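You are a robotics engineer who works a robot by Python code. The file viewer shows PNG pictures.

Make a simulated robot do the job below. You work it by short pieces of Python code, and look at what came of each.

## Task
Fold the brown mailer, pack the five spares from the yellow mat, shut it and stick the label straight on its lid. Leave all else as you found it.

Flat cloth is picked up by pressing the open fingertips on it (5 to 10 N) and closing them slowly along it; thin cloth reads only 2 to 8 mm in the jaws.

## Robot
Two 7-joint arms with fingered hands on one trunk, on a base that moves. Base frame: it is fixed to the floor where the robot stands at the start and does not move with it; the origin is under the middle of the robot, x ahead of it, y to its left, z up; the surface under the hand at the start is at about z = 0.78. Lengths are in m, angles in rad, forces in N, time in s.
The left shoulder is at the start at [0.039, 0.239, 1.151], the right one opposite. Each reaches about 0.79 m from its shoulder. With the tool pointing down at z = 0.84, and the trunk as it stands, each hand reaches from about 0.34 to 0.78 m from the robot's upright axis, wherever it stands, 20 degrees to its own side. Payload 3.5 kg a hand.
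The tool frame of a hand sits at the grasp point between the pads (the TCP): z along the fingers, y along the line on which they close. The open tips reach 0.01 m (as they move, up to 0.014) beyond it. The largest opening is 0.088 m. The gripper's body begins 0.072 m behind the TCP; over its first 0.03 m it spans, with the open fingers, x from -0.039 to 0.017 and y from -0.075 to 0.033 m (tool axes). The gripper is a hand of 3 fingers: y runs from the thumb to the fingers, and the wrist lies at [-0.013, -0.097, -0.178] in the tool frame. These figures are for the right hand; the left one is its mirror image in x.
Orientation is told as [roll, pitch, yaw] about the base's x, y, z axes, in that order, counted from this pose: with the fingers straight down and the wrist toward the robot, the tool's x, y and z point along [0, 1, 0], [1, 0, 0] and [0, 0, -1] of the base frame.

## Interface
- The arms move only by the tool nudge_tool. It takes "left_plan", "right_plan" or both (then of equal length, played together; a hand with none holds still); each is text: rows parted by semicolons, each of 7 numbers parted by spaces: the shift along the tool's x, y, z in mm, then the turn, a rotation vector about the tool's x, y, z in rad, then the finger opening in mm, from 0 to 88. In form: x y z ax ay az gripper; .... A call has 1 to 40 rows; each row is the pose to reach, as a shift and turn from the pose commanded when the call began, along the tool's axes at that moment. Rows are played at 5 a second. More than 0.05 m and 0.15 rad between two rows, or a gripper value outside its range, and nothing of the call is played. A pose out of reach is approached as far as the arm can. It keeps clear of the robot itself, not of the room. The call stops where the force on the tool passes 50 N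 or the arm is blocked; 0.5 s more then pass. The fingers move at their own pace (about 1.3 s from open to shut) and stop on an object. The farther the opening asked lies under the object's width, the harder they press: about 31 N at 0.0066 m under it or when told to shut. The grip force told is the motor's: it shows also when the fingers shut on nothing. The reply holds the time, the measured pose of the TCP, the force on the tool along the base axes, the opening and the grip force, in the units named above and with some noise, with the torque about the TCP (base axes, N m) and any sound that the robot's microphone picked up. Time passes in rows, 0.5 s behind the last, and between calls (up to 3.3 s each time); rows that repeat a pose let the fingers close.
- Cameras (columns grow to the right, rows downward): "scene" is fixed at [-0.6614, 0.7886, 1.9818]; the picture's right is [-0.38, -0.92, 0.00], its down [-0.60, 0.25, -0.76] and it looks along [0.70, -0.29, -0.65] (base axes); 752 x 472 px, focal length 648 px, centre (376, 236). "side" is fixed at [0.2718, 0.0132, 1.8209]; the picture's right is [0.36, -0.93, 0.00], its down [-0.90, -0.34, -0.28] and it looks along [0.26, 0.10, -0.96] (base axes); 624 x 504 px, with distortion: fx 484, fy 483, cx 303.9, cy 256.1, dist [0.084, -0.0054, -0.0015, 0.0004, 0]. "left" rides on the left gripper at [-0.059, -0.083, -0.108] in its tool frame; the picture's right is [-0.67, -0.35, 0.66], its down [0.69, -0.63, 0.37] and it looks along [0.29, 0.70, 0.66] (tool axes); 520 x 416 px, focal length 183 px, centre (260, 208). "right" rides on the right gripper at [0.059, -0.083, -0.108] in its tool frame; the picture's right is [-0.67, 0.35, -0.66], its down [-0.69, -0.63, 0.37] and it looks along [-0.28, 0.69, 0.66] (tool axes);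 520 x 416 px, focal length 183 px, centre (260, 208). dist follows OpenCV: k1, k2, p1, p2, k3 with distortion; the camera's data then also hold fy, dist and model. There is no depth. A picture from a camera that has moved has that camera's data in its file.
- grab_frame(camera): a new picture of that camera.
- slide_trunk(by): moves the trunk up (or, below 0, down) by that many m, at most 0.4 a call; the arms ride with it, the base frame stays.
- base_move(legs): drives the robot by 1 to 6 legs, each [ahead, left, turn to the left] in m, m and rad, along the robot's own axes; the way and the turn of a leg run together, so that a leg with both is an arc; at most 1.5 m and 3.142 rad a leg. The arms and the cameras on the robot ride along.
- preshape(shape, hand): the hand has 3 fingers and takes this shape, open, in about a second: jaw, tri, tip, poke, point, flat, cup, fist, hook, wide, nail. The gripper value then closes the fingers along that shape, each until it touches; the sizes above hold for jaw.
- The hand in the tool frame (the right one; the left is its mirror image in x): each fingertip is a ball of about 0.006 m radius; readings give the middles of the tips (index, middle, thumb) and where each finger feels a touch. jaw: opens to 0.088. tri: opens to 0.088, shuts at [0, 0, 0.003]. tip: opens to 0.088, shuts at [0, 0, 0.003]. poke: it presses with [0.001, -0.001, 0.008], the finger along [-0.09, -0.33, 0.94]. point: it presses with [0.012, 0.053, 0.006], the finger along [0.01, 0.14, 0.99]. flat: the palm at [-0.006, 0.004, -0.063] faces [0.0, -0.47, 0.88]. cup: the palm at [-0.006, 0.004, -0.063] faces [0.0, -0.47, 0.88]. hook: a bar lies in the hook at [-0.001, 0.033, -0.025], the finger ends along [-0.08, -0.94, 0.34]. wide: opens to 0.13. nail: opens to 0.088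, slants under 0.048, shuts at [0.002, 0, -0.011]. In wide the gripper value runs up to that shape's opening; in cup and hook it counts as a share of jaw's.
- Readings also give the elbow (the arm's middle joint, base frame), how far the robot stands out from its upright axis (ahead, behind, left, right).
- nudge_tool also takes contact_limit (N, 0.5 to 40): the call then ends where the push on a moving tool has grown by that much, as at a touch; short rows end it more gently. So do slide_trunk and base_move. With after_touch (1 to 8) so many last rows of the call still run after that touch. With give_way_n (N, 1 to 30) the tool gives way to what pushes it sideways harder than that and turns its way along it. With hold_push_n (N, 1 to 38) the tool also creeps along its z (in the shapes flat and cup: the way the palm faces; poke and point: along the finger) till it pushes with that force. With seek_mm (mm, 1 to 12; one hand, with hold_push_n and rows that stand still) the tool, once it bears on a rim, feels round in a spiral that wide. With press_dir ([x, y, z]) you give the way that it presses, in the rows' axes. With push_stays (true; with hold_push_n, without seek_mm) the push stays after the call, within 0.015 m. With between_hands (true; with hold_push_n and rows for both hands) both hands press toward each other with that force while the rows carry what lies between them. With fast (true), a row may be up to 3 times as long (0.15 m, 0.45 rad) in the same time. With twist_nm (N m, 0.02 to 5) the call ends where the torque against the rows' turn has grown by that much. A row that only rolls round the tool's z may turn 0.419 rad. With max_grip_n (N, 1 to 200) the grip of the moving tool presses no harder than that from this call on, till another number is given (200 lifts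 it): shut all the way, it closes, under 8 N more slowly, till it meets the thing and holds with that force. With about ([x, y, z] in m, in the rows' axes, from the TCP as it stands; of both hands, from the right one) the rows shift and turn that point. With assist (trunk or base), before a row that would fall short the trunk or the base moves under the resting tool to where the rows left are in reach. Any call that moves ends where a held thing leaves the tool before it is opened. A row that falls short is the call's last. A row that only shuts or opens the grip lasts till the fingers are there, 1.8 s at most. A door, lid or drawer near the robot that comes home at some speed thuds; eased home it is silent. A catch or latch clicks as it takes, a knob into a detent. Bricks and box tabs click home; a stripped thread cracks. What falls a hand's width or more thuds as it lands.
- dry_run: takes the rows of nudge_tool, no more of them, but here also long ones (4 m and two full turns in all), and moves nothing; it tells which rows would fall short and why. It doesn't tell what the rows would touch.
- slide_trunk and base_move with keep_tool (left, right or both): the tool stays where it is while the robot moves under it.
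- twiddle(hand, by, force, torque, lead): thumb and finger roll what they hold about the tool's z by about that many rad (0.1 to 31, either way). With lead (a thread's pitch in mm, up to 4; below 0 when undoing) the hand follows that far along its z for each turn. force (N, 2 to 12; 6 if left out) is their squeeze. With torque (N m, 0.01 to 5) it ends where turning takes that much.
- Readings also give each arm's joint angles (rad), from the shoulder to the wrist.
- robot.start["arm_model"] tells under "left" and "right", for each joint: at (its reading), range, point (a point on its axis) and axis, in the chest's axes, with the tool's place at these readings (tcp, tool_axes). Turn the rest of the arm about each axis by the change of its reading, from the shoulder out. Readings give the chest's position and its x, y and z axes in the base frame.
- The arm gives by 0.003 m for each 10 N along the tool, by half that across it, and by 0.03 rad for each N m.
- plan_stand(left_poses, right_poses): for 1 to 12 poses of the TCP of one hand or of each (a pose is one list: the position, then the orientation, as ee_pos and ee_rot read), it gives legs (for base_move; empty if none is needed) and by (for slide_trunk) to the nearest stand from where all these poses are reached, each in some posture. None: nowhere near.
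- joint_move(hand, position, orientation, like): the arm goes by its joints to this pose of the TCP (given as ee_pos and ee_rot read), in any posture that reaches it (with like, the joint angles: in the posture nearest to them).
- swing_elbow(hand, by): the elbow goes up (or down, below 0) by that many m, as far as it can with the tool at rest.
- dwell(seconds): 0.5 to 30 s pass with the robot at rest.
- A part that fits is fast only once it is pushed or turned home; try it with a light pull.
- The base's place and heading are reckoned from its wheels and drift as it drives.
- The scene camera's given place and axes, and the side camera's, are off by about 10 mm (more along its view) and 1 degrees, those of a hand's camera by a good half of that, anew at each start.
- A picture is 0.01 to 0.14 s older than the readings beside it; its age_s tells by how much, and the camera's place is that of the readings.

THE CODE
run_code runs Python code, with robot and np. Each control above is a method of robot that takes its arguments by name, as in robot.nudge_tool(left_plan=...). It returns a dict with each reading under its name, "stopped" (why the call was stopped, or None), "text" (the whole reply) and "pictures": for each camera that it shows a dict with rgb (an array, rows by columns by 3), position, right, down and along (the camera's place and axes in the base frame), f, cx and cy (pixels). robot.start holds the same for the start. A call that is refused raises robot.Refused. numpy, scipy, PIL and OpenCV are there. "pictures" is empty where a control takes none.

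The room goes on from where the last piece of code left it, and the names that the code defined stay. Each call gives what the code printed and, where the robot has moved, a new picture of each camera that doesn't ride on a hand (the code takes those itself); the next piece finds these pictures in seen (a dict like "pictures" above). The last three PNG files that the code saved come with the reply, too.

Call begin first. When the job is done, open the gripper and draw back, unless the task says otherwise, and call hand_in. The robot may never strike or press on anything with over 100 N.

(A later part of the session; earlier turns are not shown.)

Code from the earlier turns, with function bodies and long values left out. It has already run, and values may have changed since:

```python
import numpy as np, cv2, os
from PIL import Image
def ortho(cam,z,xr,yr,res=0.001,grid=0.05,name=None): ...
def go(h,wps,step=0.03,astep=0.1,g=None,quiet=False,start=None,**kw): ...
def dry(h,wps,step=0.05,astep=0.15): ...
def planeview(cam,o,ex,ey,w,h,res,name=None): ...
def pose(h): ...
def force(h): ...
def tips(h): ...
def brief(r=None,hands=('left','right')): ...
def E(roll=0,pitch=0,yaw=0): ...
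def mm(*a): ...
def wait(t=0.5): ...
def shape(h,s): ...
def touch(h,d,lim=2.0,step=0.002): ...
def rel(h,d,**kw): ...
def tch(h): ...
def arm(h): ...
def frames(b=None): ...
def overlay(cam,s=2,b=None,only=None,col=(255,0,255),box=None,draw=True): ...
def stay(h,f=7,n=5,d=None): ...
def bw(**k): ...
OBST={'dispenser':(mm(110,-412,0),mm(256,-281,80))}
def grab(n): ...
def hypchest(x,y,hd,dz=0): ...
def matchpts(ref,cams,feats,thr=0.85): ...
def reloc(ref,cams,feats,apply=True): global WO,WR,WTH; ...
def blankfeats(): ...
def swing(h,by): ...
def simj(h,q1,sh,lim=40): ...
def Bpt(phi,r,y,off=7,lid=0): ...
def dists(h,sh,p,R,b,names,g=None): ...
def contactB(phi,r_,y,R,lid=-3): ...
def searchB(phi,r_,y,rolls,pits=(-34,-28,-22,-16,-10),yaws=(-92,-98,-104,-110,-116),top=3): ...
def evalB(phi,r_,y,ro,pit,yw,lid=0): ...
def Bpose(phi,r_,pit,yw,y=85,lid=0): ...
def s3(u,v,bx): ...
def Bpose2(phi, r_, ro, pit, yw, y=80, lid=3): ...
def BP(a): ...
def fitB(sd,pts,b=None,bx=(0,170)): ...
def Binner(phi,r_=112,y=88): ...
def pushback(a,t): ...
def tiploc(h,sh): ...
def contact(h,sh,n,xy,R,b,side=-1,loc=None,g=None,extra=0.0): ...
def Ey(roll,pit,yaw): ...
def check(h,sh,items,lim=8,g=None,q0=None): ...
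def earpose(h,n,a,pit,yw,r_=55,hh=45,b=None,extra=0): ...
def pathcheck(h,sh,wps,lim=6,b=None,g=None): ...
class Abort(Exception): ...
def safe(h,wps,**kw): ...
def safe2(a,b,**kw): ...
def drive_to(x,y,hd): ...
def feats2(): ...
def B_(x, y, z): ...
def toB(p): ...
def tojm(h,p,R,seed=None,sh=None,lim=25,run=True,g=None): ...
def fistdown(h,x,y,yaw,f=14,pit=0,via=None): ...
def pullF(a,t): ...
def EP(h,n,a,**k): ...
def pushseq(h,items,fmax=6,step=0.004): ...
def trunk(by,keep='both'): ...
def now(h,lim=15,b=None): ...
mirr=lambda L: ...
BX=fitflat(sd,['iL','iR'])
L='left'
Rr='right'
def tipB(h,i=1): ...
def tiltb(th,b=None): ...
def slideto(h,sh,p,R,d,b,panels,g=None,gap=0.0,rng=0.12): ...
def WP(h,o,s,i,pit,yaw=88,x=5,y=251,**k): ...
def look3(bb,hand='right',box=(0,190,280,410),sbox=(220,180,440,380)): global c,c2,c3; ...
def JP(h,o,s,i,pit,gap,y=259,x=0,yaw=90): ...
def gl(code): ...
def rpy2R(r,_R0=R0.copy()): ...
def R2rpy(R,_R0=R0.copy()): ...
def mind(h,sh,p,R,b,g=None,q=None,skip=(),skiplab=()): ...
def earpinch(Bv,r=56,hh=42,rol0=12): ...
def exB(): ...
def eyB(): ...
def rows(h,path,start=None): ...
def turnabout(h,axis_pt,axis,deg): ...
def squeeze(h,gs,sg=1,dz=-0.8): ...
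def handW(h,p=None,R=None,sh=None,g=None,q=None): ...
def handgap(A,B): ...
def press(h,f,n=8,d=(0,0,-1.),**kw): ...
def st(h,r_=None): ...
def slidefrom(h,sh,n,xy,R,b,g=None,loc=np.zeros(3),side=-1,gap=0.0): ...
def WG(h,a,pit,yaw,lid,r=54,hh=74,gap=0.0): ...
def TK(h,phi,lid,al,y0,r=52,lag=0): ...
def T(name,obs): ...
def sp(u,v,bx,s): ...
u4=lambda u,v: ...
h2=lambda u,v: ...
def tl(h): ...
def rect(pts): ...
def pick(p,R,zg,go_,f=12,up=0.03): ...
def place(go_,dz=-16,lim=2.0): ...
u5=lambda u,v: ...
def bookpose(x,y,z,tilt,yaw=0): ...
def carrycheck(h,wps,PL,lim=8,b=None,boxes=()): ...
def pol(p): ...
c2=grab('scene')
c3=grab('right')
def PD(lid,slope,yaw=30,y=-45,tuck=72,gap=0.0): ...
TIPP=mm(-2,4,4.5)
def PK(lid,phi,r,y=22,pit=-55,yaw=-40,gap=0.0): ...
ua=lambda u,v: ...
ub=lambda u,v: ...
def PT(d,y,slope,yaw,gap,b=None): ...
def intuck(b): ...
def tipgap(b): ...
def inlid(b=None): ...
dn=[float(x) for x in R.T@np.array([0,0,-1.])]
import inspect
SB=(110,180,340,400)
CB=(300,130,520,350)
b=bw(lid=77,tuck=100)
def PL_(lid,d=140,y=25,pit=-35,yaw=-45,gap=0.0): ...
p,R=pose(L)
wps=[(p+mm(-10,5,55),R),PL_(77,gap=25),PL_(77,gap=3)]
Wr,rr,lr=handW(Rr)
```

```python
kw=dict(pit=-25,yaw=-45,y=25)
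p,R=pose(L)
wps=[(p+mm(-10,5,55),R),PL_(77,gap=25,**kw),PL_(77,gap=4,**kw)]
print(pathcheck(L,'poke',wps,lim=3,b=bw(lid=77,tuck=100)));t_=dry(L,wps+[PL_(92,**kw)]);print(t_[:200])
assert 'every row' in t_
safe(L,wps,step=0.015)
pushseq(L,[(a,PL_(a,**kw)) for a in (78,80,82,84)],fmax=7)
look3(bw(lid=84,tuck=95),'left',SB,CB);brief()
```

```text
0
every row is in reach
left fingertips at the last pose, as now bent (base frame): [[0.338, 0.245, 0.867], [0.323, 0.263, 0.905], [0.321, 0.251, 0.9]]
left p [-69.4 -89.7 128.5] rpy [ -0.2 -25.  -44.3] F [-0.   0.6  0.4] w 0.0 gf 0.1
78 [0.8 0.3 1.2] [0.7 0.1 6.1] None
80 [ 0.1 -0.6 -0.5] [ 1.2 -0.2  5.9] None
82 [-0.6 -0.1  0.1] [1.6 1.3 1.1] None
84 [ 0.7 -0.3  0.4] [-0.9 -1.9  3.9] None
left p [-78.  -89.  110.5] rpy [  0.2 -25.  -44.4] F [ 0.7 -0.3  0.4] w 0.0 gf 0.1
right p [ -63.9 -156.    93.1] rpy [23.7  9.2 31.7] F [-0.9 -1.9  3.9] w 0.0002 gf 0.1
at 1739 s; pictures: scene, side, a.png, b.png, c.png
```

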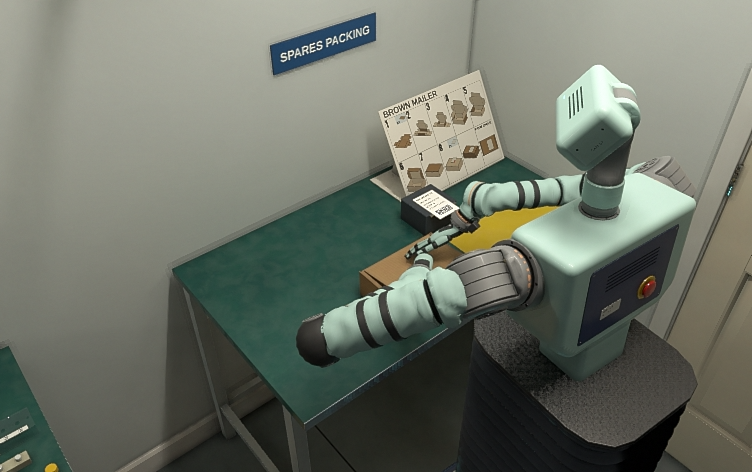

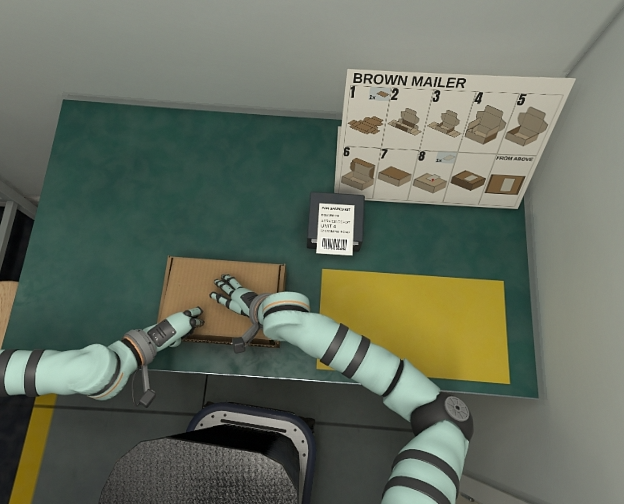

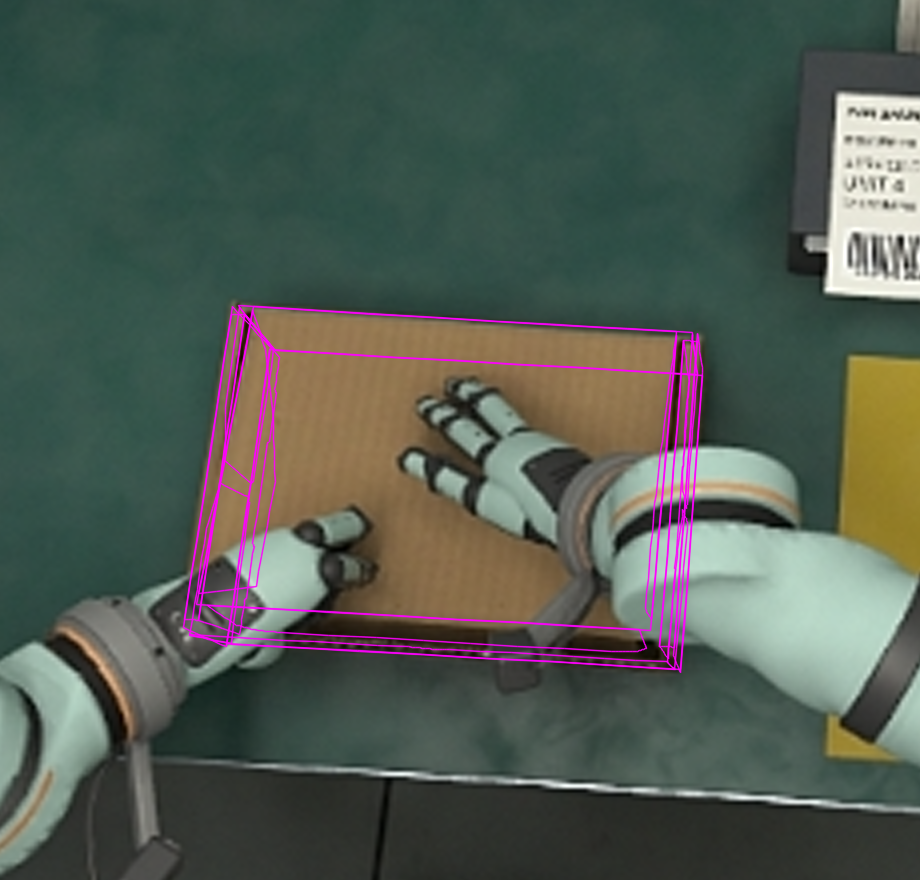

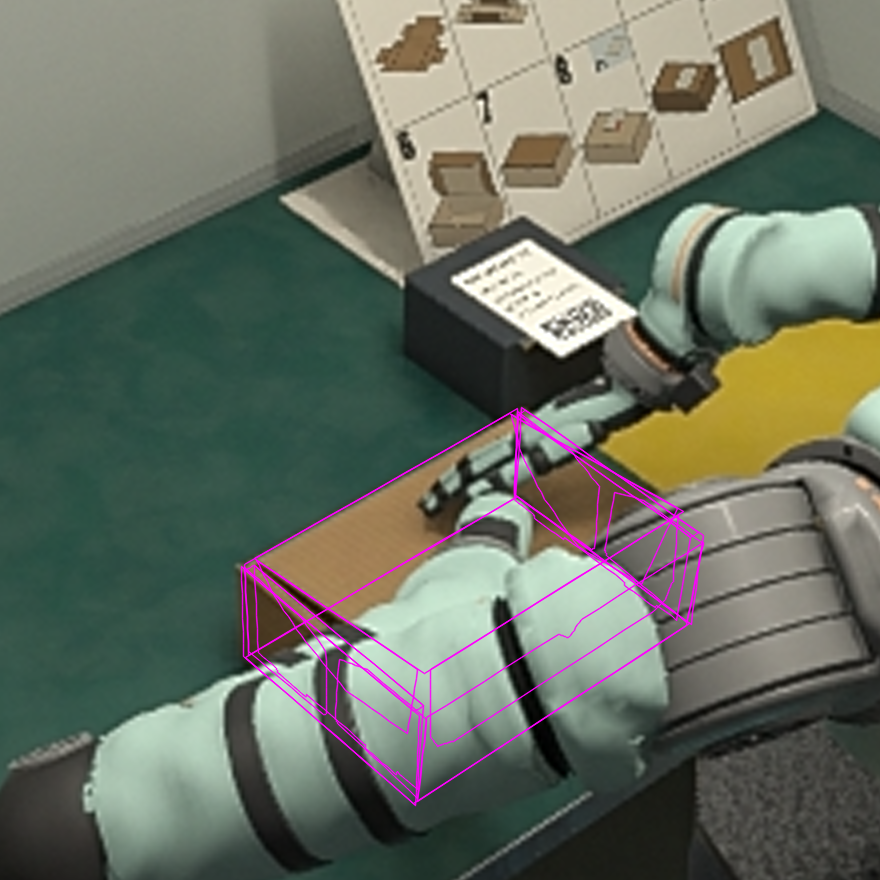

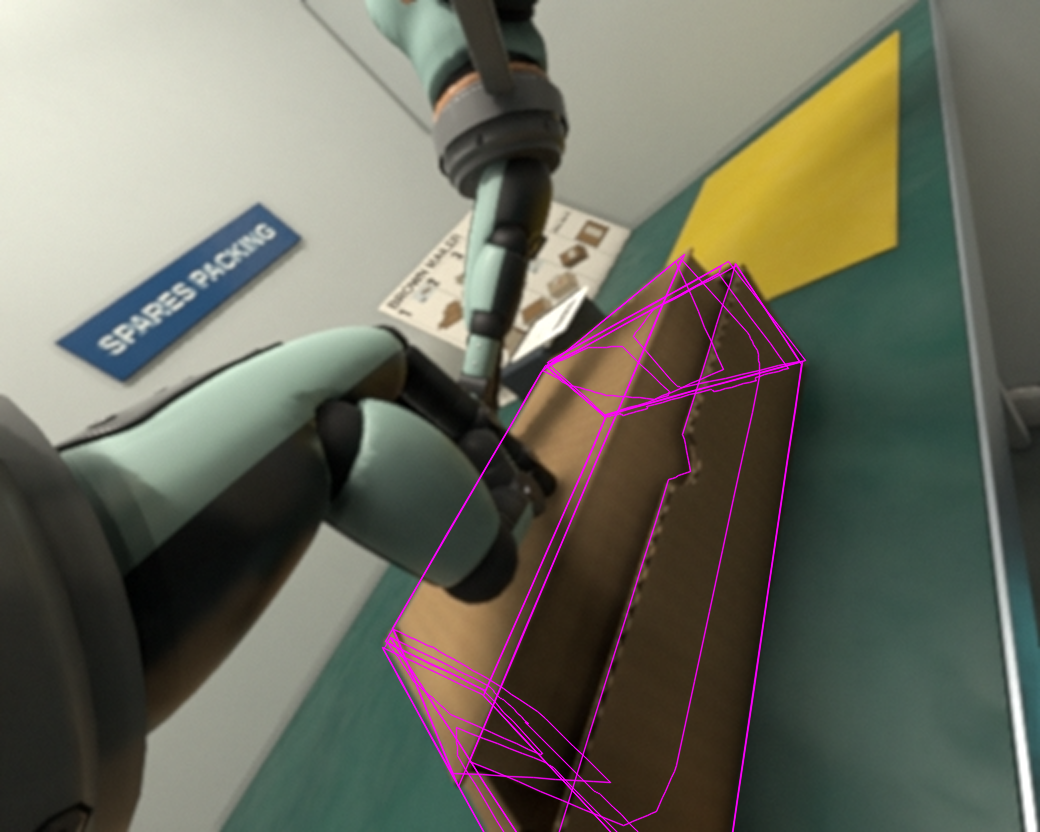

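```python
pushseq(L,[(a,PL_(a,**kw)) for a in (86,88,89.5,91,92)],fmax=8)
look3(bw(lid=92,tuck=92),'left',SB,CB);brief();print(toB(tips(L)),toB(tips(Rr)))
```

```text
86 [ 1.  -0.7  0. ] [-0.5  0.1  3.4] None
88 [0.1 0.2 0.2] [-0.4  0.1  3.8] [[-0.0025, -0.0015, 0.0074], None, None]
89.5 [ 0.8 -0.5  0.3] [-1.  -1.1  4.2] None
91 [ 0.5 -0.   0.2] [-0.2  0.8  3.7] None
92 [-0.5  0.  -0.1] [-0.5 -0.4  3.1] None
left p [-77.5 -91.5  90.5] rpy [ -0.1 -24.9 -44.4] F [-0.5  0.  -0.1] w 0.0 gf 0.0
right p [ -62.8 -156.6   86.9] rpy [23.6  9.1 31.6] F [-0.5 -0.4  3.1] w 0.0002 gf 0.1
[[-59.2  26.6  87.2]
 [-67.7  48.2 125.4]
 [-73.8  36.4 121.8]] [[ 26.9   8.3  96.8]
 [ 38.5  -1.   82.7]
 [ -6.6   5.4 128.7]]
at 1743 s; pictures: scene, side, a.png, b.png, c.png
```

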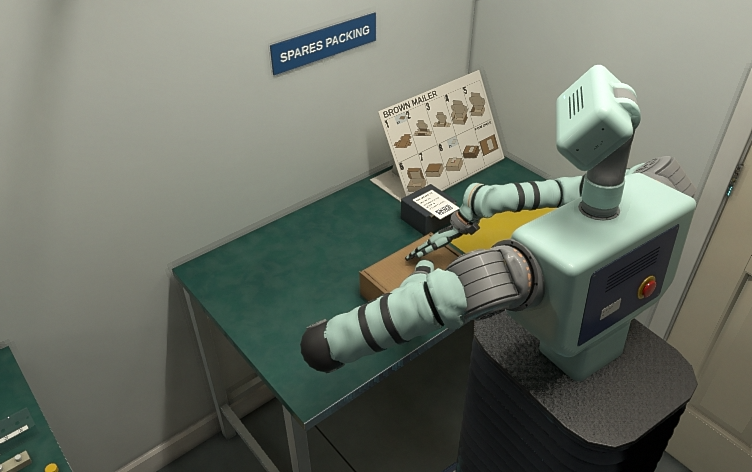

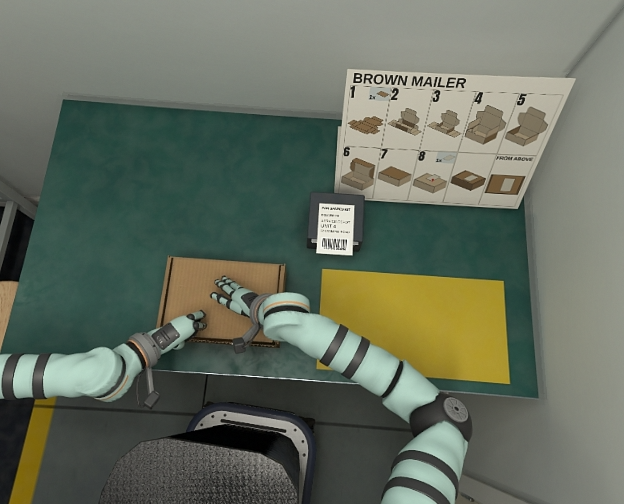

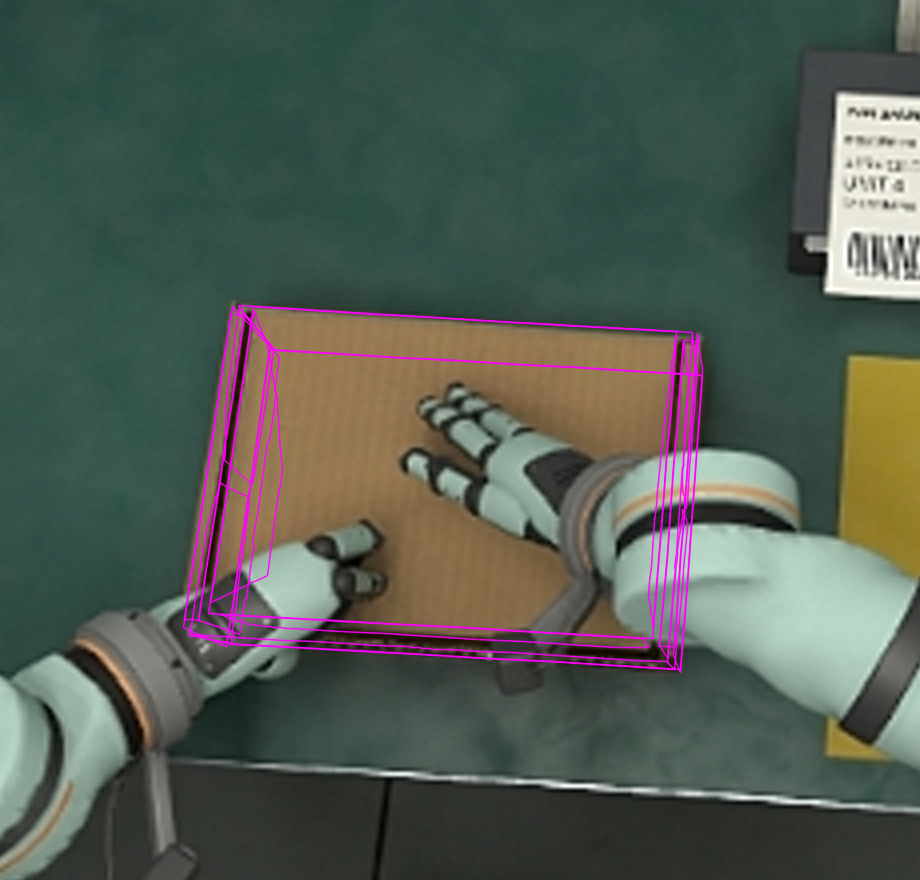

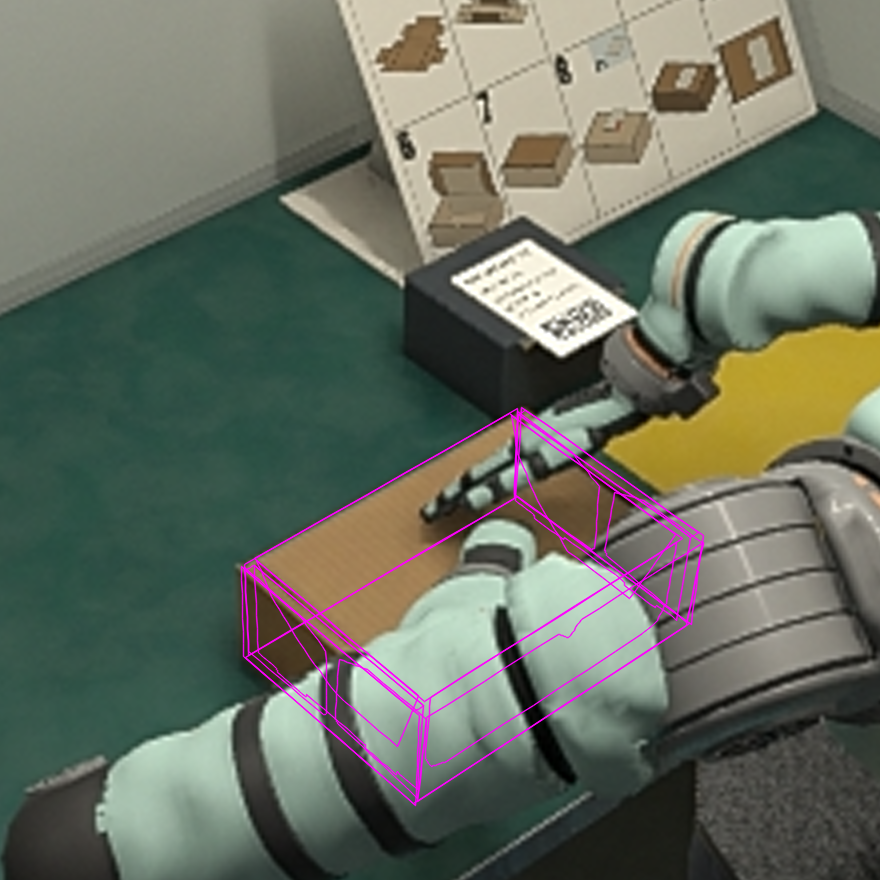

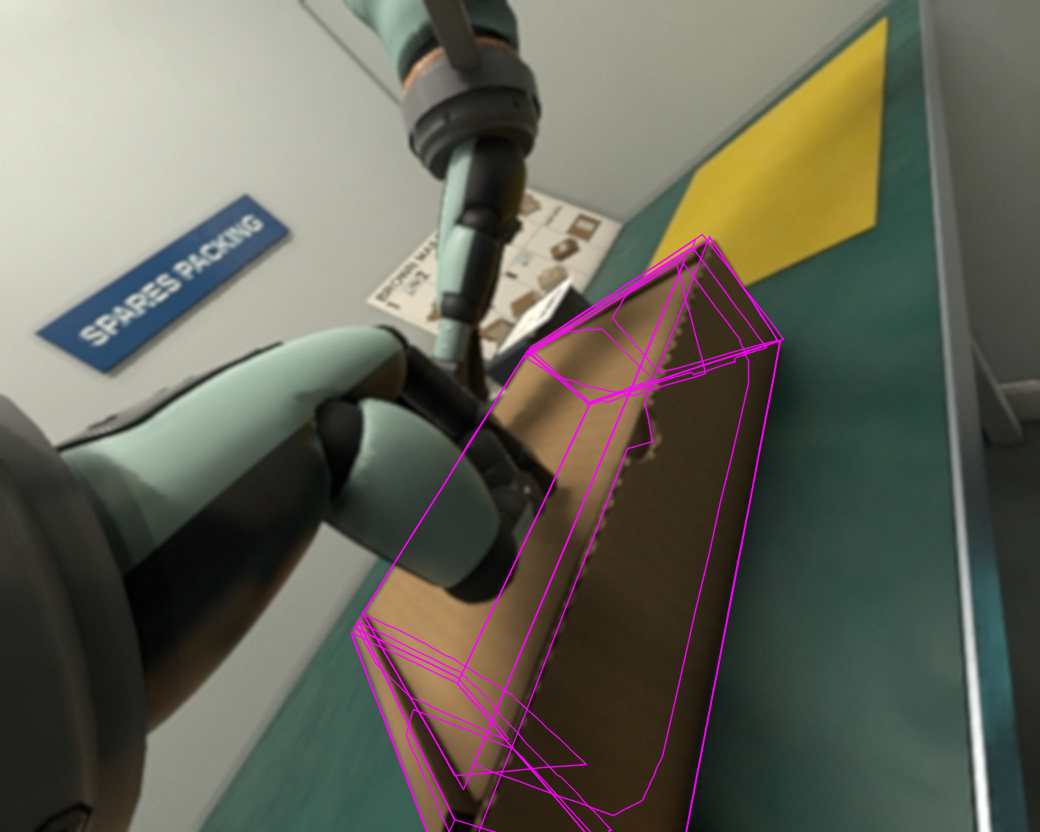

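```python
r=touch(L,(0,0,-0.014),lim=3.0,step=0.001);brief(r);print(toB(tips(L)),toB(tips(Rr)),tch(L))
look3(bw(lid=94,tuck=90),'left',SB,CB)
```

```text
left p [-78.6 -91.5  84.4] rpy [  0.  -24.9 -44.3] F [ 0.4 -0.4  1.4] w 0.0 gf 0.0
right p [ -63.4 -156.3   86.5] rpy [23.6  9.1 31.5] F [ 0.2 -1.   3.1] w 0.0002 gf 0.0
STOPPED stopped in row 9 (left hand): the force on the tool changed by as much as was asked; the commanded pose now lies on the row's line, as far along as the tool got
[[-59.4  25.7  81.8]
 [-68.9  48.2 119.3]
 [-75.   36.4 115.7]] [[ 26.4   8.5  96.3]
 [ 40.6  -1.7  84. ]
 [ -7.1   5.7 128.3]] [[-0.002, -0.0001, 0.0073], None, None]
at 1745 s; pictures: scene, side, a.png, b.png, c.png
```

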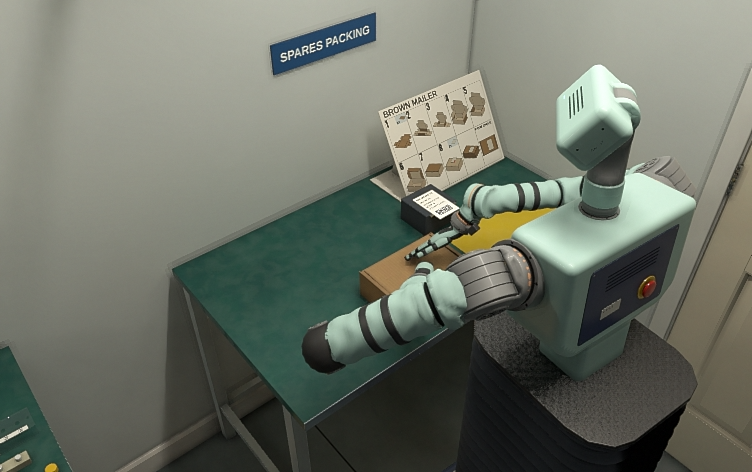

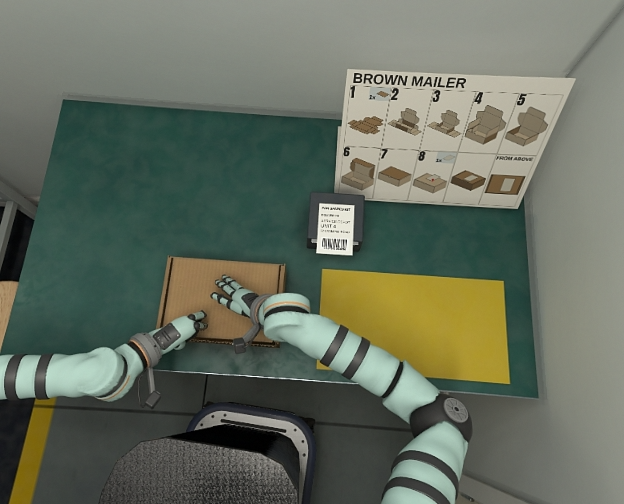

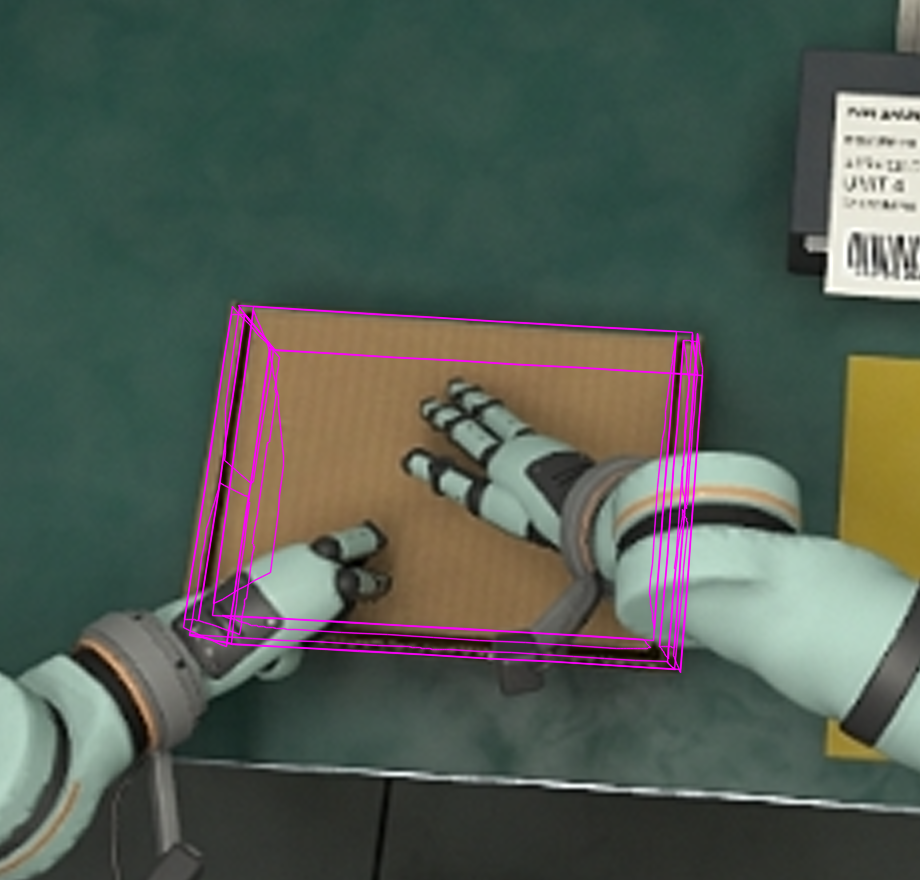

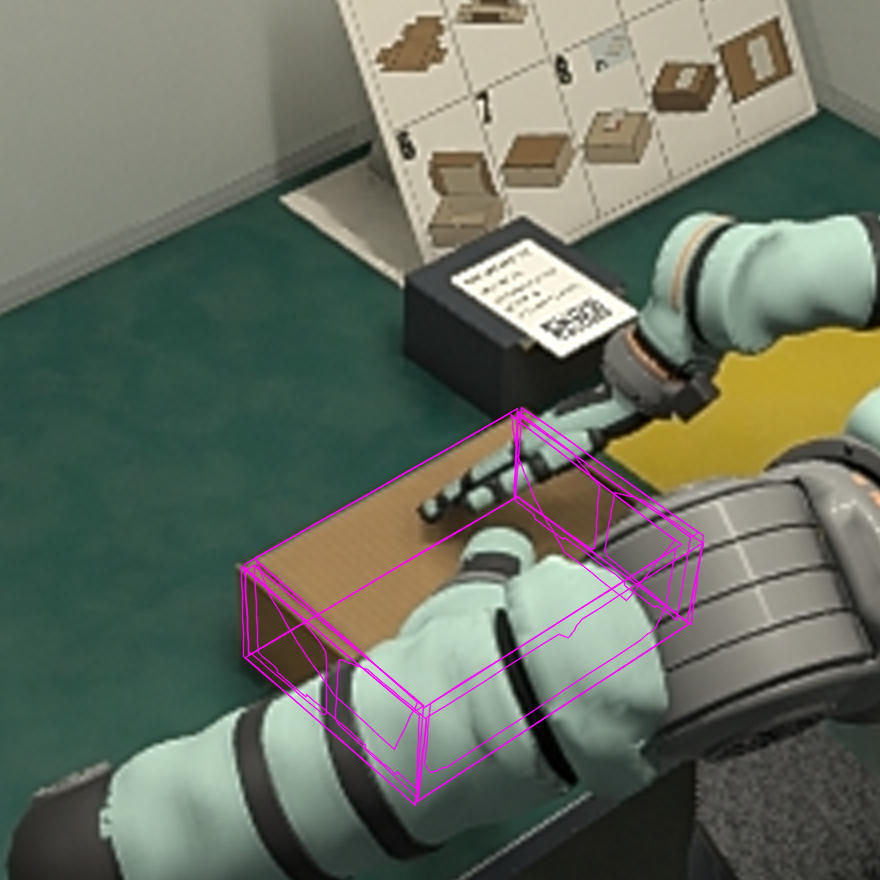

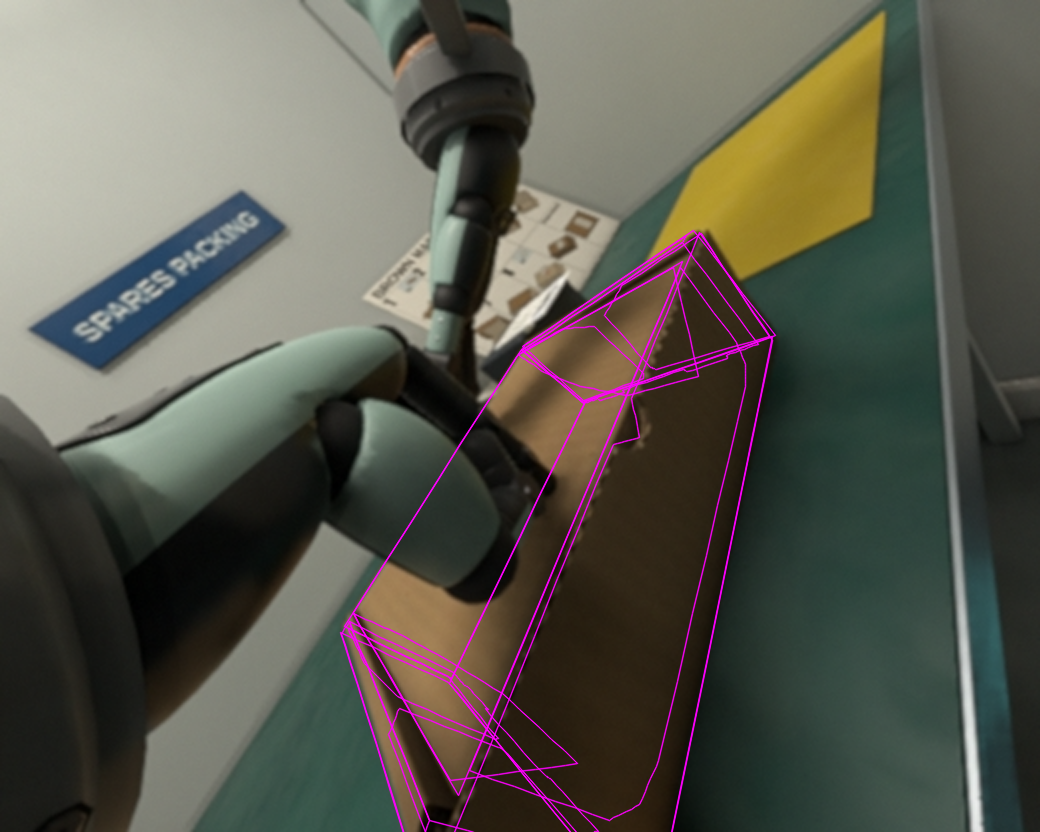

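```python
r=stay(L,4,5,(0,0,-1));brief(r)
p,R=pose(Rr);safe(Rr,[(p+mm(0,0,40),R)],step=0.008)
wait(30);wait(30);brief();print(toB(tips(L)))
p,R=pose(L)
for dz in (3,6,10,15,25):
    safe(L,[(p+mm(0,0,dz),R)],step=0.002,quiet=True);print(dz,np.round(force(L),1),tch(L),toB(tips(L))[0])
wait(3)
look3(bw(lid=93,tuck=90),'left',SB,CB)
Image.fromarray(c3['rgb']).crop((130,80,430,416)).resize((1050,1176),Image.BICUBIC).save('c.png')
```

```text
left p [-78.6 -91.7  84.3] rpy [ -0.1 -25.1 -44.4] F [-0.4 -0.6  3.3] w 0.0 gf 0.0
right p [ -62.6 -155.6   85.6] rpy [23.6  9.1 31.5] F [ 2.4 -0.5  3.1] w 0.0002 gf 0.1
right p [ -62.5 -156.   126.2] rpy [23.7  9.5 31.7] F [-0.1 -0.7 -0.1] w 0.0002 gf 0.0
left p [-79.6 -91.5  83.1] rpy [ -0.1 -25.  -44.4] F [-0.8  0.5  3.6] w 0.0 gf 0.1
right p [ -62.8 -155.9  125.8] rpy [23.7  9.5 31.7] F [ 0.1  0.8 -1. ] w 0.0002 gf 0.0
[[-58.3  25.7  82.7]
 [-70.   48.4 117.9]
 [-76.1  36.5 114.3]]
3 [-0.2  0.5  1. ] [[-0.0007, 0.0001, 0.0078], None, None] [-59.5  26.2  80.6]
6 [-0.5  0.4  0.4] None [-59.8  26.2  88.8]
10 [-0.  -0.4  0.9] None [-61.2  28.9  89.1]
15 [ 0.8 -0.1  1. ] None [-62.2  26.   95.4]
25 [-0.5  0.6 -0.1] None [-61.4  27.  105.3]
at 1816 s; pictures: scene, side, a.png, b.png, c.png
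```

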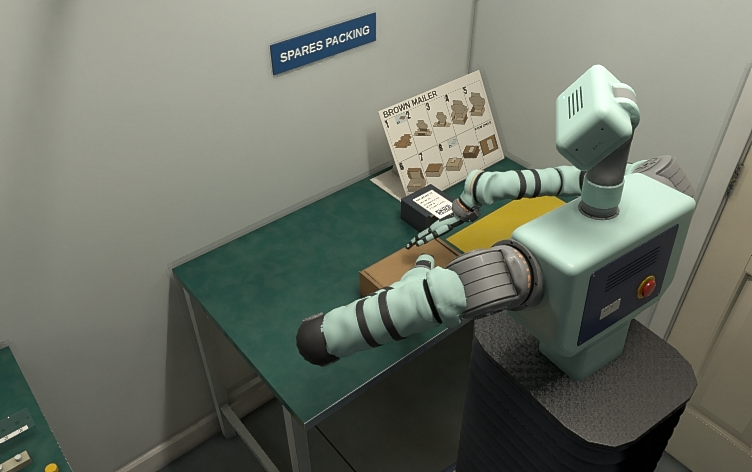

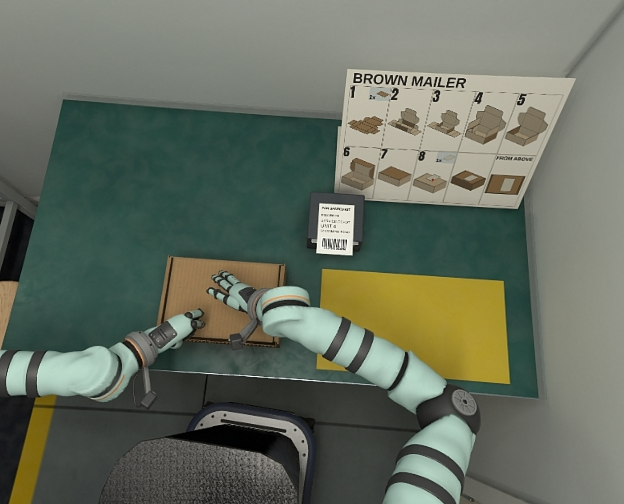

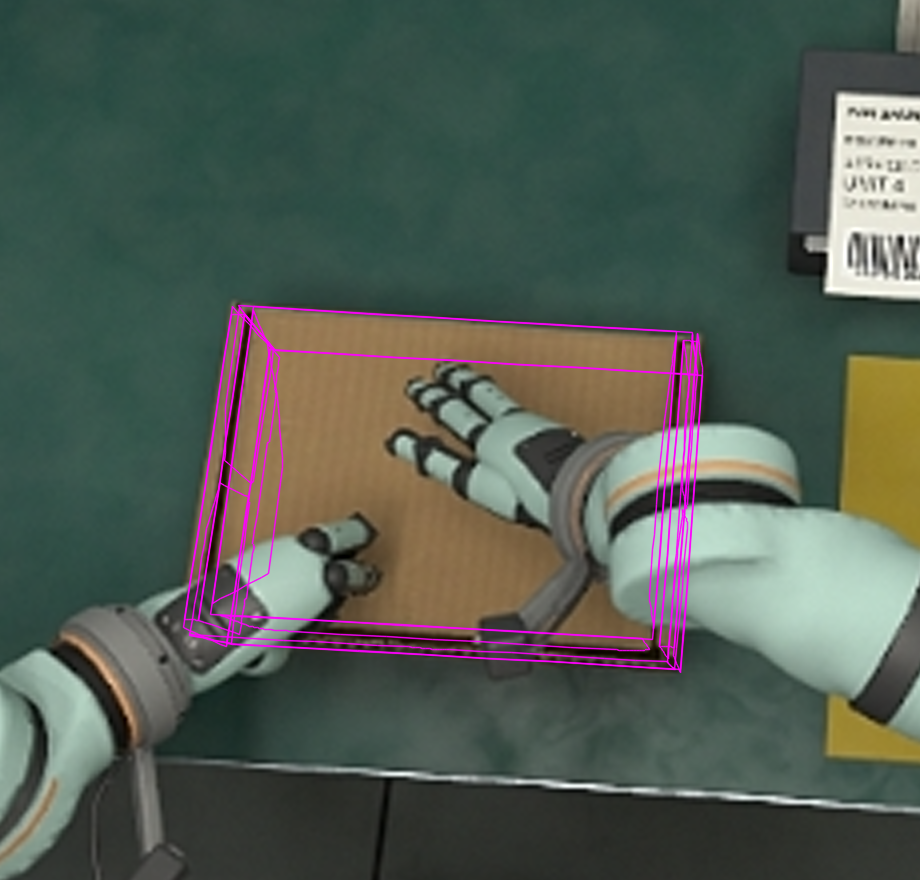

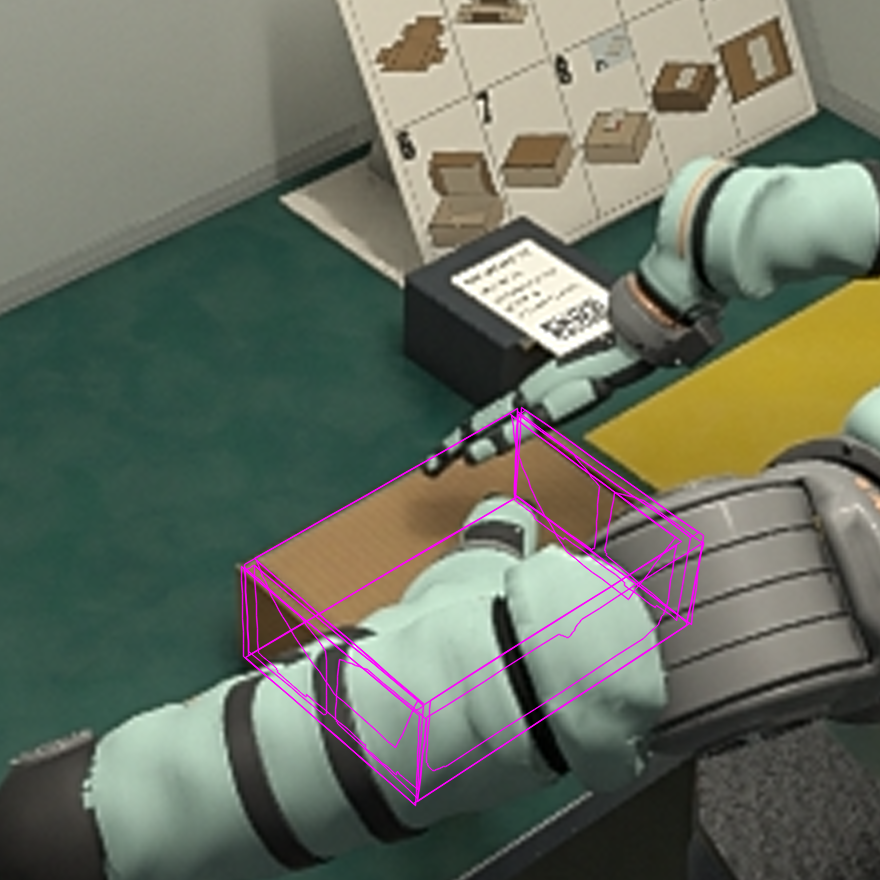

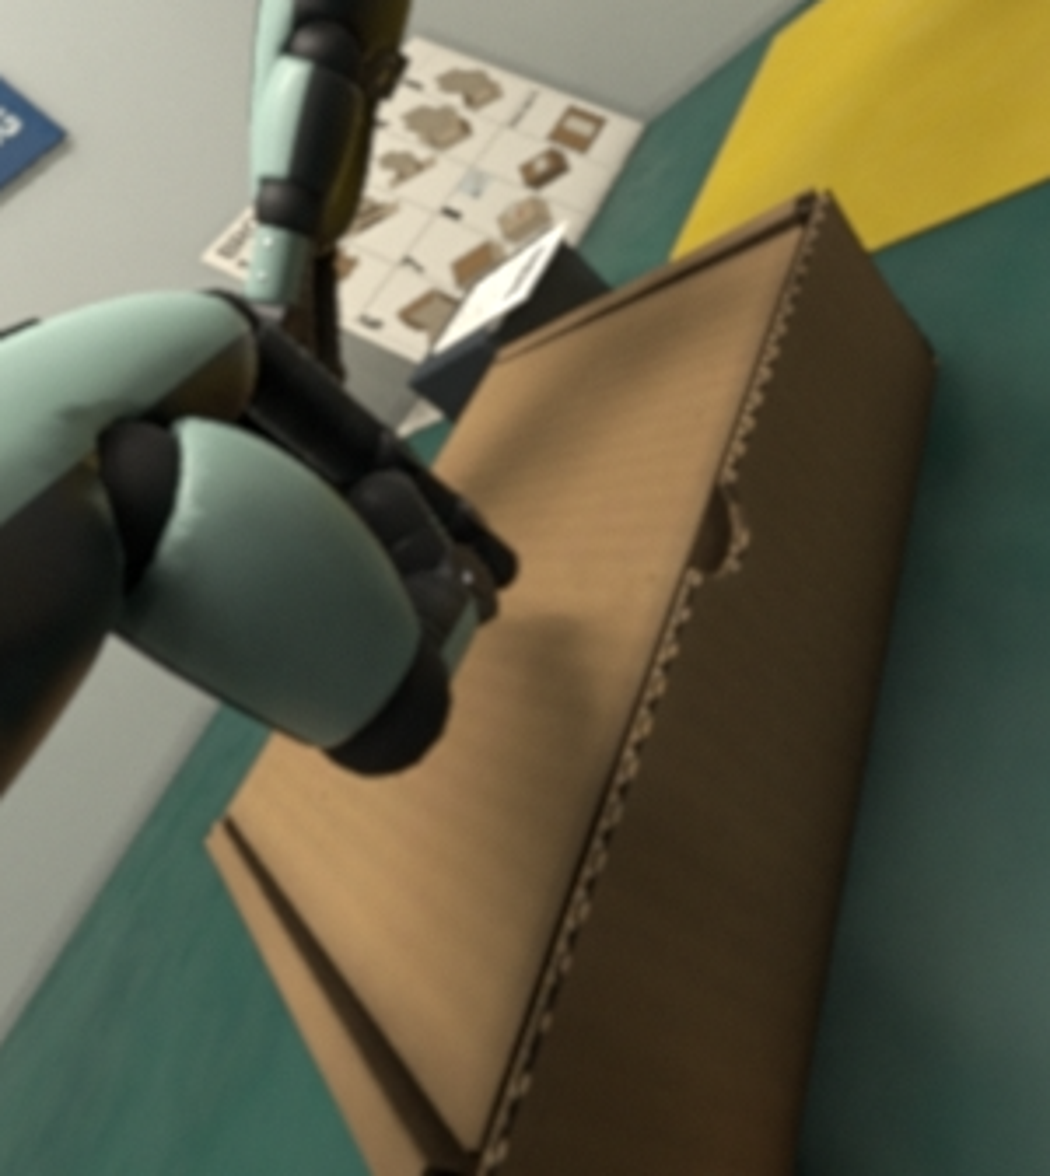

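```python
BX['lid']=94;BX['tuck']=90
p,R=pose(L)
w1=[(p+mm(0,10,50),R),(mm(-110,120,190),E(0,-45,-25))]
print(dry(L,w1)[:150])
safe(L,w1,step=0.03)
p,R=pose(Rr)
w2=[(p+mm(0,-10,50),R),(mm(-20,-330,170),E(0,-40,10))]
print(dry(Rr,w2)[:250]);print(OBST)
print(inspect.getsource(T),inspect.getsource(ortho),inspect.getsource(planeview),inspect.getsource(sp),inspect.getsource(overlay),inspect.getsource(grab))
```

```text
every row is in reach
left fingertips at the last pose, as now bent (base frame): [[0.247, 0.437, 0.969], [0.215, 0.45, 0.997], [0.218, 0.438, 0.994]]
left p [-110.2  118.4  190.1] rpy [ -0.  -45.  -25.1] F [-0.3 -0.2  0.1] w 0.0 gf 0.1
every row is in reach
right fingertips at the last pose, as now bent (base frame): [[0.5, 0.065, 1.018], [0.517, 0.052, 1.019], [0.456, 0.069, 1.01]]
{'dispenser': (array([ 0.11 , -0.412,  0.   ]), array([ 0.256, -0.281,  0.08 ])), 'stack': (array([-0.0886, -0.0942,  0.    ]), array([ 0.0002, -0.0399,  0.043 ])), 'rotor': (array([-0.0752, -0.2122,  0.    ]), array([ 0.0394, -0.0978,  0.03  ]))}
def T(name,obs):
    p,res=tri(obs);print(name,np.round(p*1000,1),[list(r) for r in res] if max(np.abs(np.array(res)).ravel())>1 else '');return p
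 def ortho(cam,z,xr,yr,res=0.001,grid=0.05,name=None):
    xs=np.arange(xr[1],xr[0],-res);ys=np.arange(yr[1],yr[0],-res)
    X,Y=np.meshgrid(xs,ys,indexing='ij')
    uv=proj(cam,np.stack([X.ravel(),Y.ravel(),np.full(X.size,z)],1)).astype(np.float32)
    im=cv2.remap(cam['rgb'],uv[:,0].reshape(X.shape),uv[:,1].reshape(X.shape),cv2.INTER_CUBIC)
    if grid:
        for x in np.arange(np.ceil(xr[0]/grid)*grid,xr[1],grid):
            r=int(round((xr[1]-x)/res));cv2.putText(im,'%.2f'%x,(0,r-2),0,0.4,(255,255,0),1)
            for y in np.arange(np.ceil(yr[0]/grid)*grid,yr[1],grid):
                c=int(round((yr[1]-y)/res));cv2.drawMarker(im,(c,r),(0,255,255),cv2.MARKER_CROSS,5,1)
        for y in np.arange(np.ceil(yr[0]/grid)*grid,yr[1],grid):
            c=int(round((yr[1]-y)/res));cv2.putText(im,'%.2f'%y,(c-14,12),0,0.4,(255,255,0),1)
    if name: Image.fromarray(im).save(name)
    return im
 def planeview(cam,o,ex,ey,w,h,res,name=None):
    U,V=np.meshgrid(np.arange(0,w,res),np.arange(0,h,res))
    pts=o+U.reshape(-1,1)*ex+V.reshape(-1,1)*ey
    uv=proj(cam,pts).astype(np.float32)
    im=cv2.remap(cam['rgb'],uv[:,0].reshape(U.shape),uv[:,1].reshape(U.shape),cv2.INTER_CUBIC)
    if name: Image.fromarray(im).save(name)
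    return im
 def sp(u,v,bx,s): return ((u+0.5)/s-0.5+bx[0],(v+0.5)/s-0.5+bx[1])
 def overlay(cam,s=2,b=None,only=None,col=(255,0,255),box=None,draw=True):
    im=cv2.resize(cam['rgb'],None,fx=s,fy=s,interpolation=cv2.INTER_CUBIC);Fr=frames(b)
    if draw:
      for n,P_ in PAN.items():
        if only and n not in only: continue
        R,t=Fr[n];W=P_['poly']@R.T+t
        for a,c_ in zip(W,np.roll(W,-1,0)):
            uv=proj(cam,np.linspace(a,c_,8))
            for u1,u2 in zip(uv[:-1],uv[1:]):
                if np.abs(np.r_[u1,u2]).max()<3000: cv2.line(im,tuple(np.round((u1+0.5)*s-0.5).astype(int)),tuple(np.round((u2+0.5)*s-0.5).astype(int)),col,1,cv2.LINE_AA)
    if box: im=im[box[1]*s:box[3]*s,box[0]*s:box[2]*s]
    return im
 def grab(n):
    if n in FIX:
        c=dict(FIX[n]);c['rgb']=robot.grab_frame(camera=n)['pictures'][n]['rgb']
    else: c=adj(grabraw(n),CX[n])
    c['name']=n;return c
at 1818 s; pictures: scene, side
```

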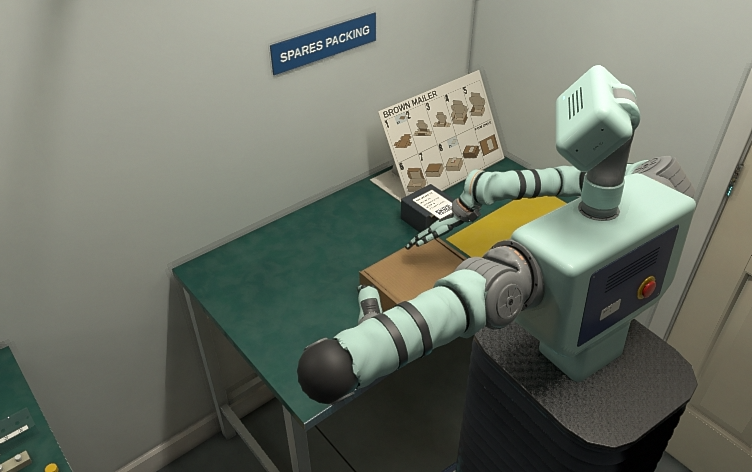

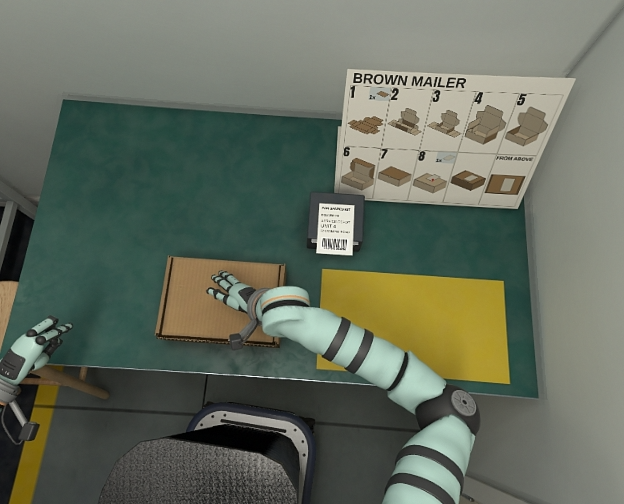

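```python
safe(Rr,w2,step=0.03);shape(Rr,'jaw');arm(Rr)
safe(Rr,[(mm(50,-345,140),E(0,-50,0))],step=0.03)
lv1=grab('right');ls=grab('side');lsc=grab('scene')
Image.fromarray(overlay(lv1,2,draw=False)).save('c.png')
Image.fromarray(overlay(ls,10,draw=False,box=(295,180,380,270))).save('a.png')
Image.fromarray(overlay(lsc,10,draw=False,box=(390,175,480,245))).save('b.png')
```

```text
right p [ -21.  -330.7  169.8] rpy [  0.1 -40.    9.6] F [-0.1 -0.3  0.1] w 0.0002 gf 0.1
right q [0.269, 0.86, -0.737, 2.265, -0.131, -1.019, 1.473] elbow [-385. -601.  231.] wrist [-207. -376.  247.]
right p [  50.7 -347.   139. ] rpy [  0.1 -50.   -0.1] F [ 0.1 -0.3 -0.5] w 0.082 gf 0.1
at 1824 s; pictures: scene, side, c.png, a.png, b.png
```

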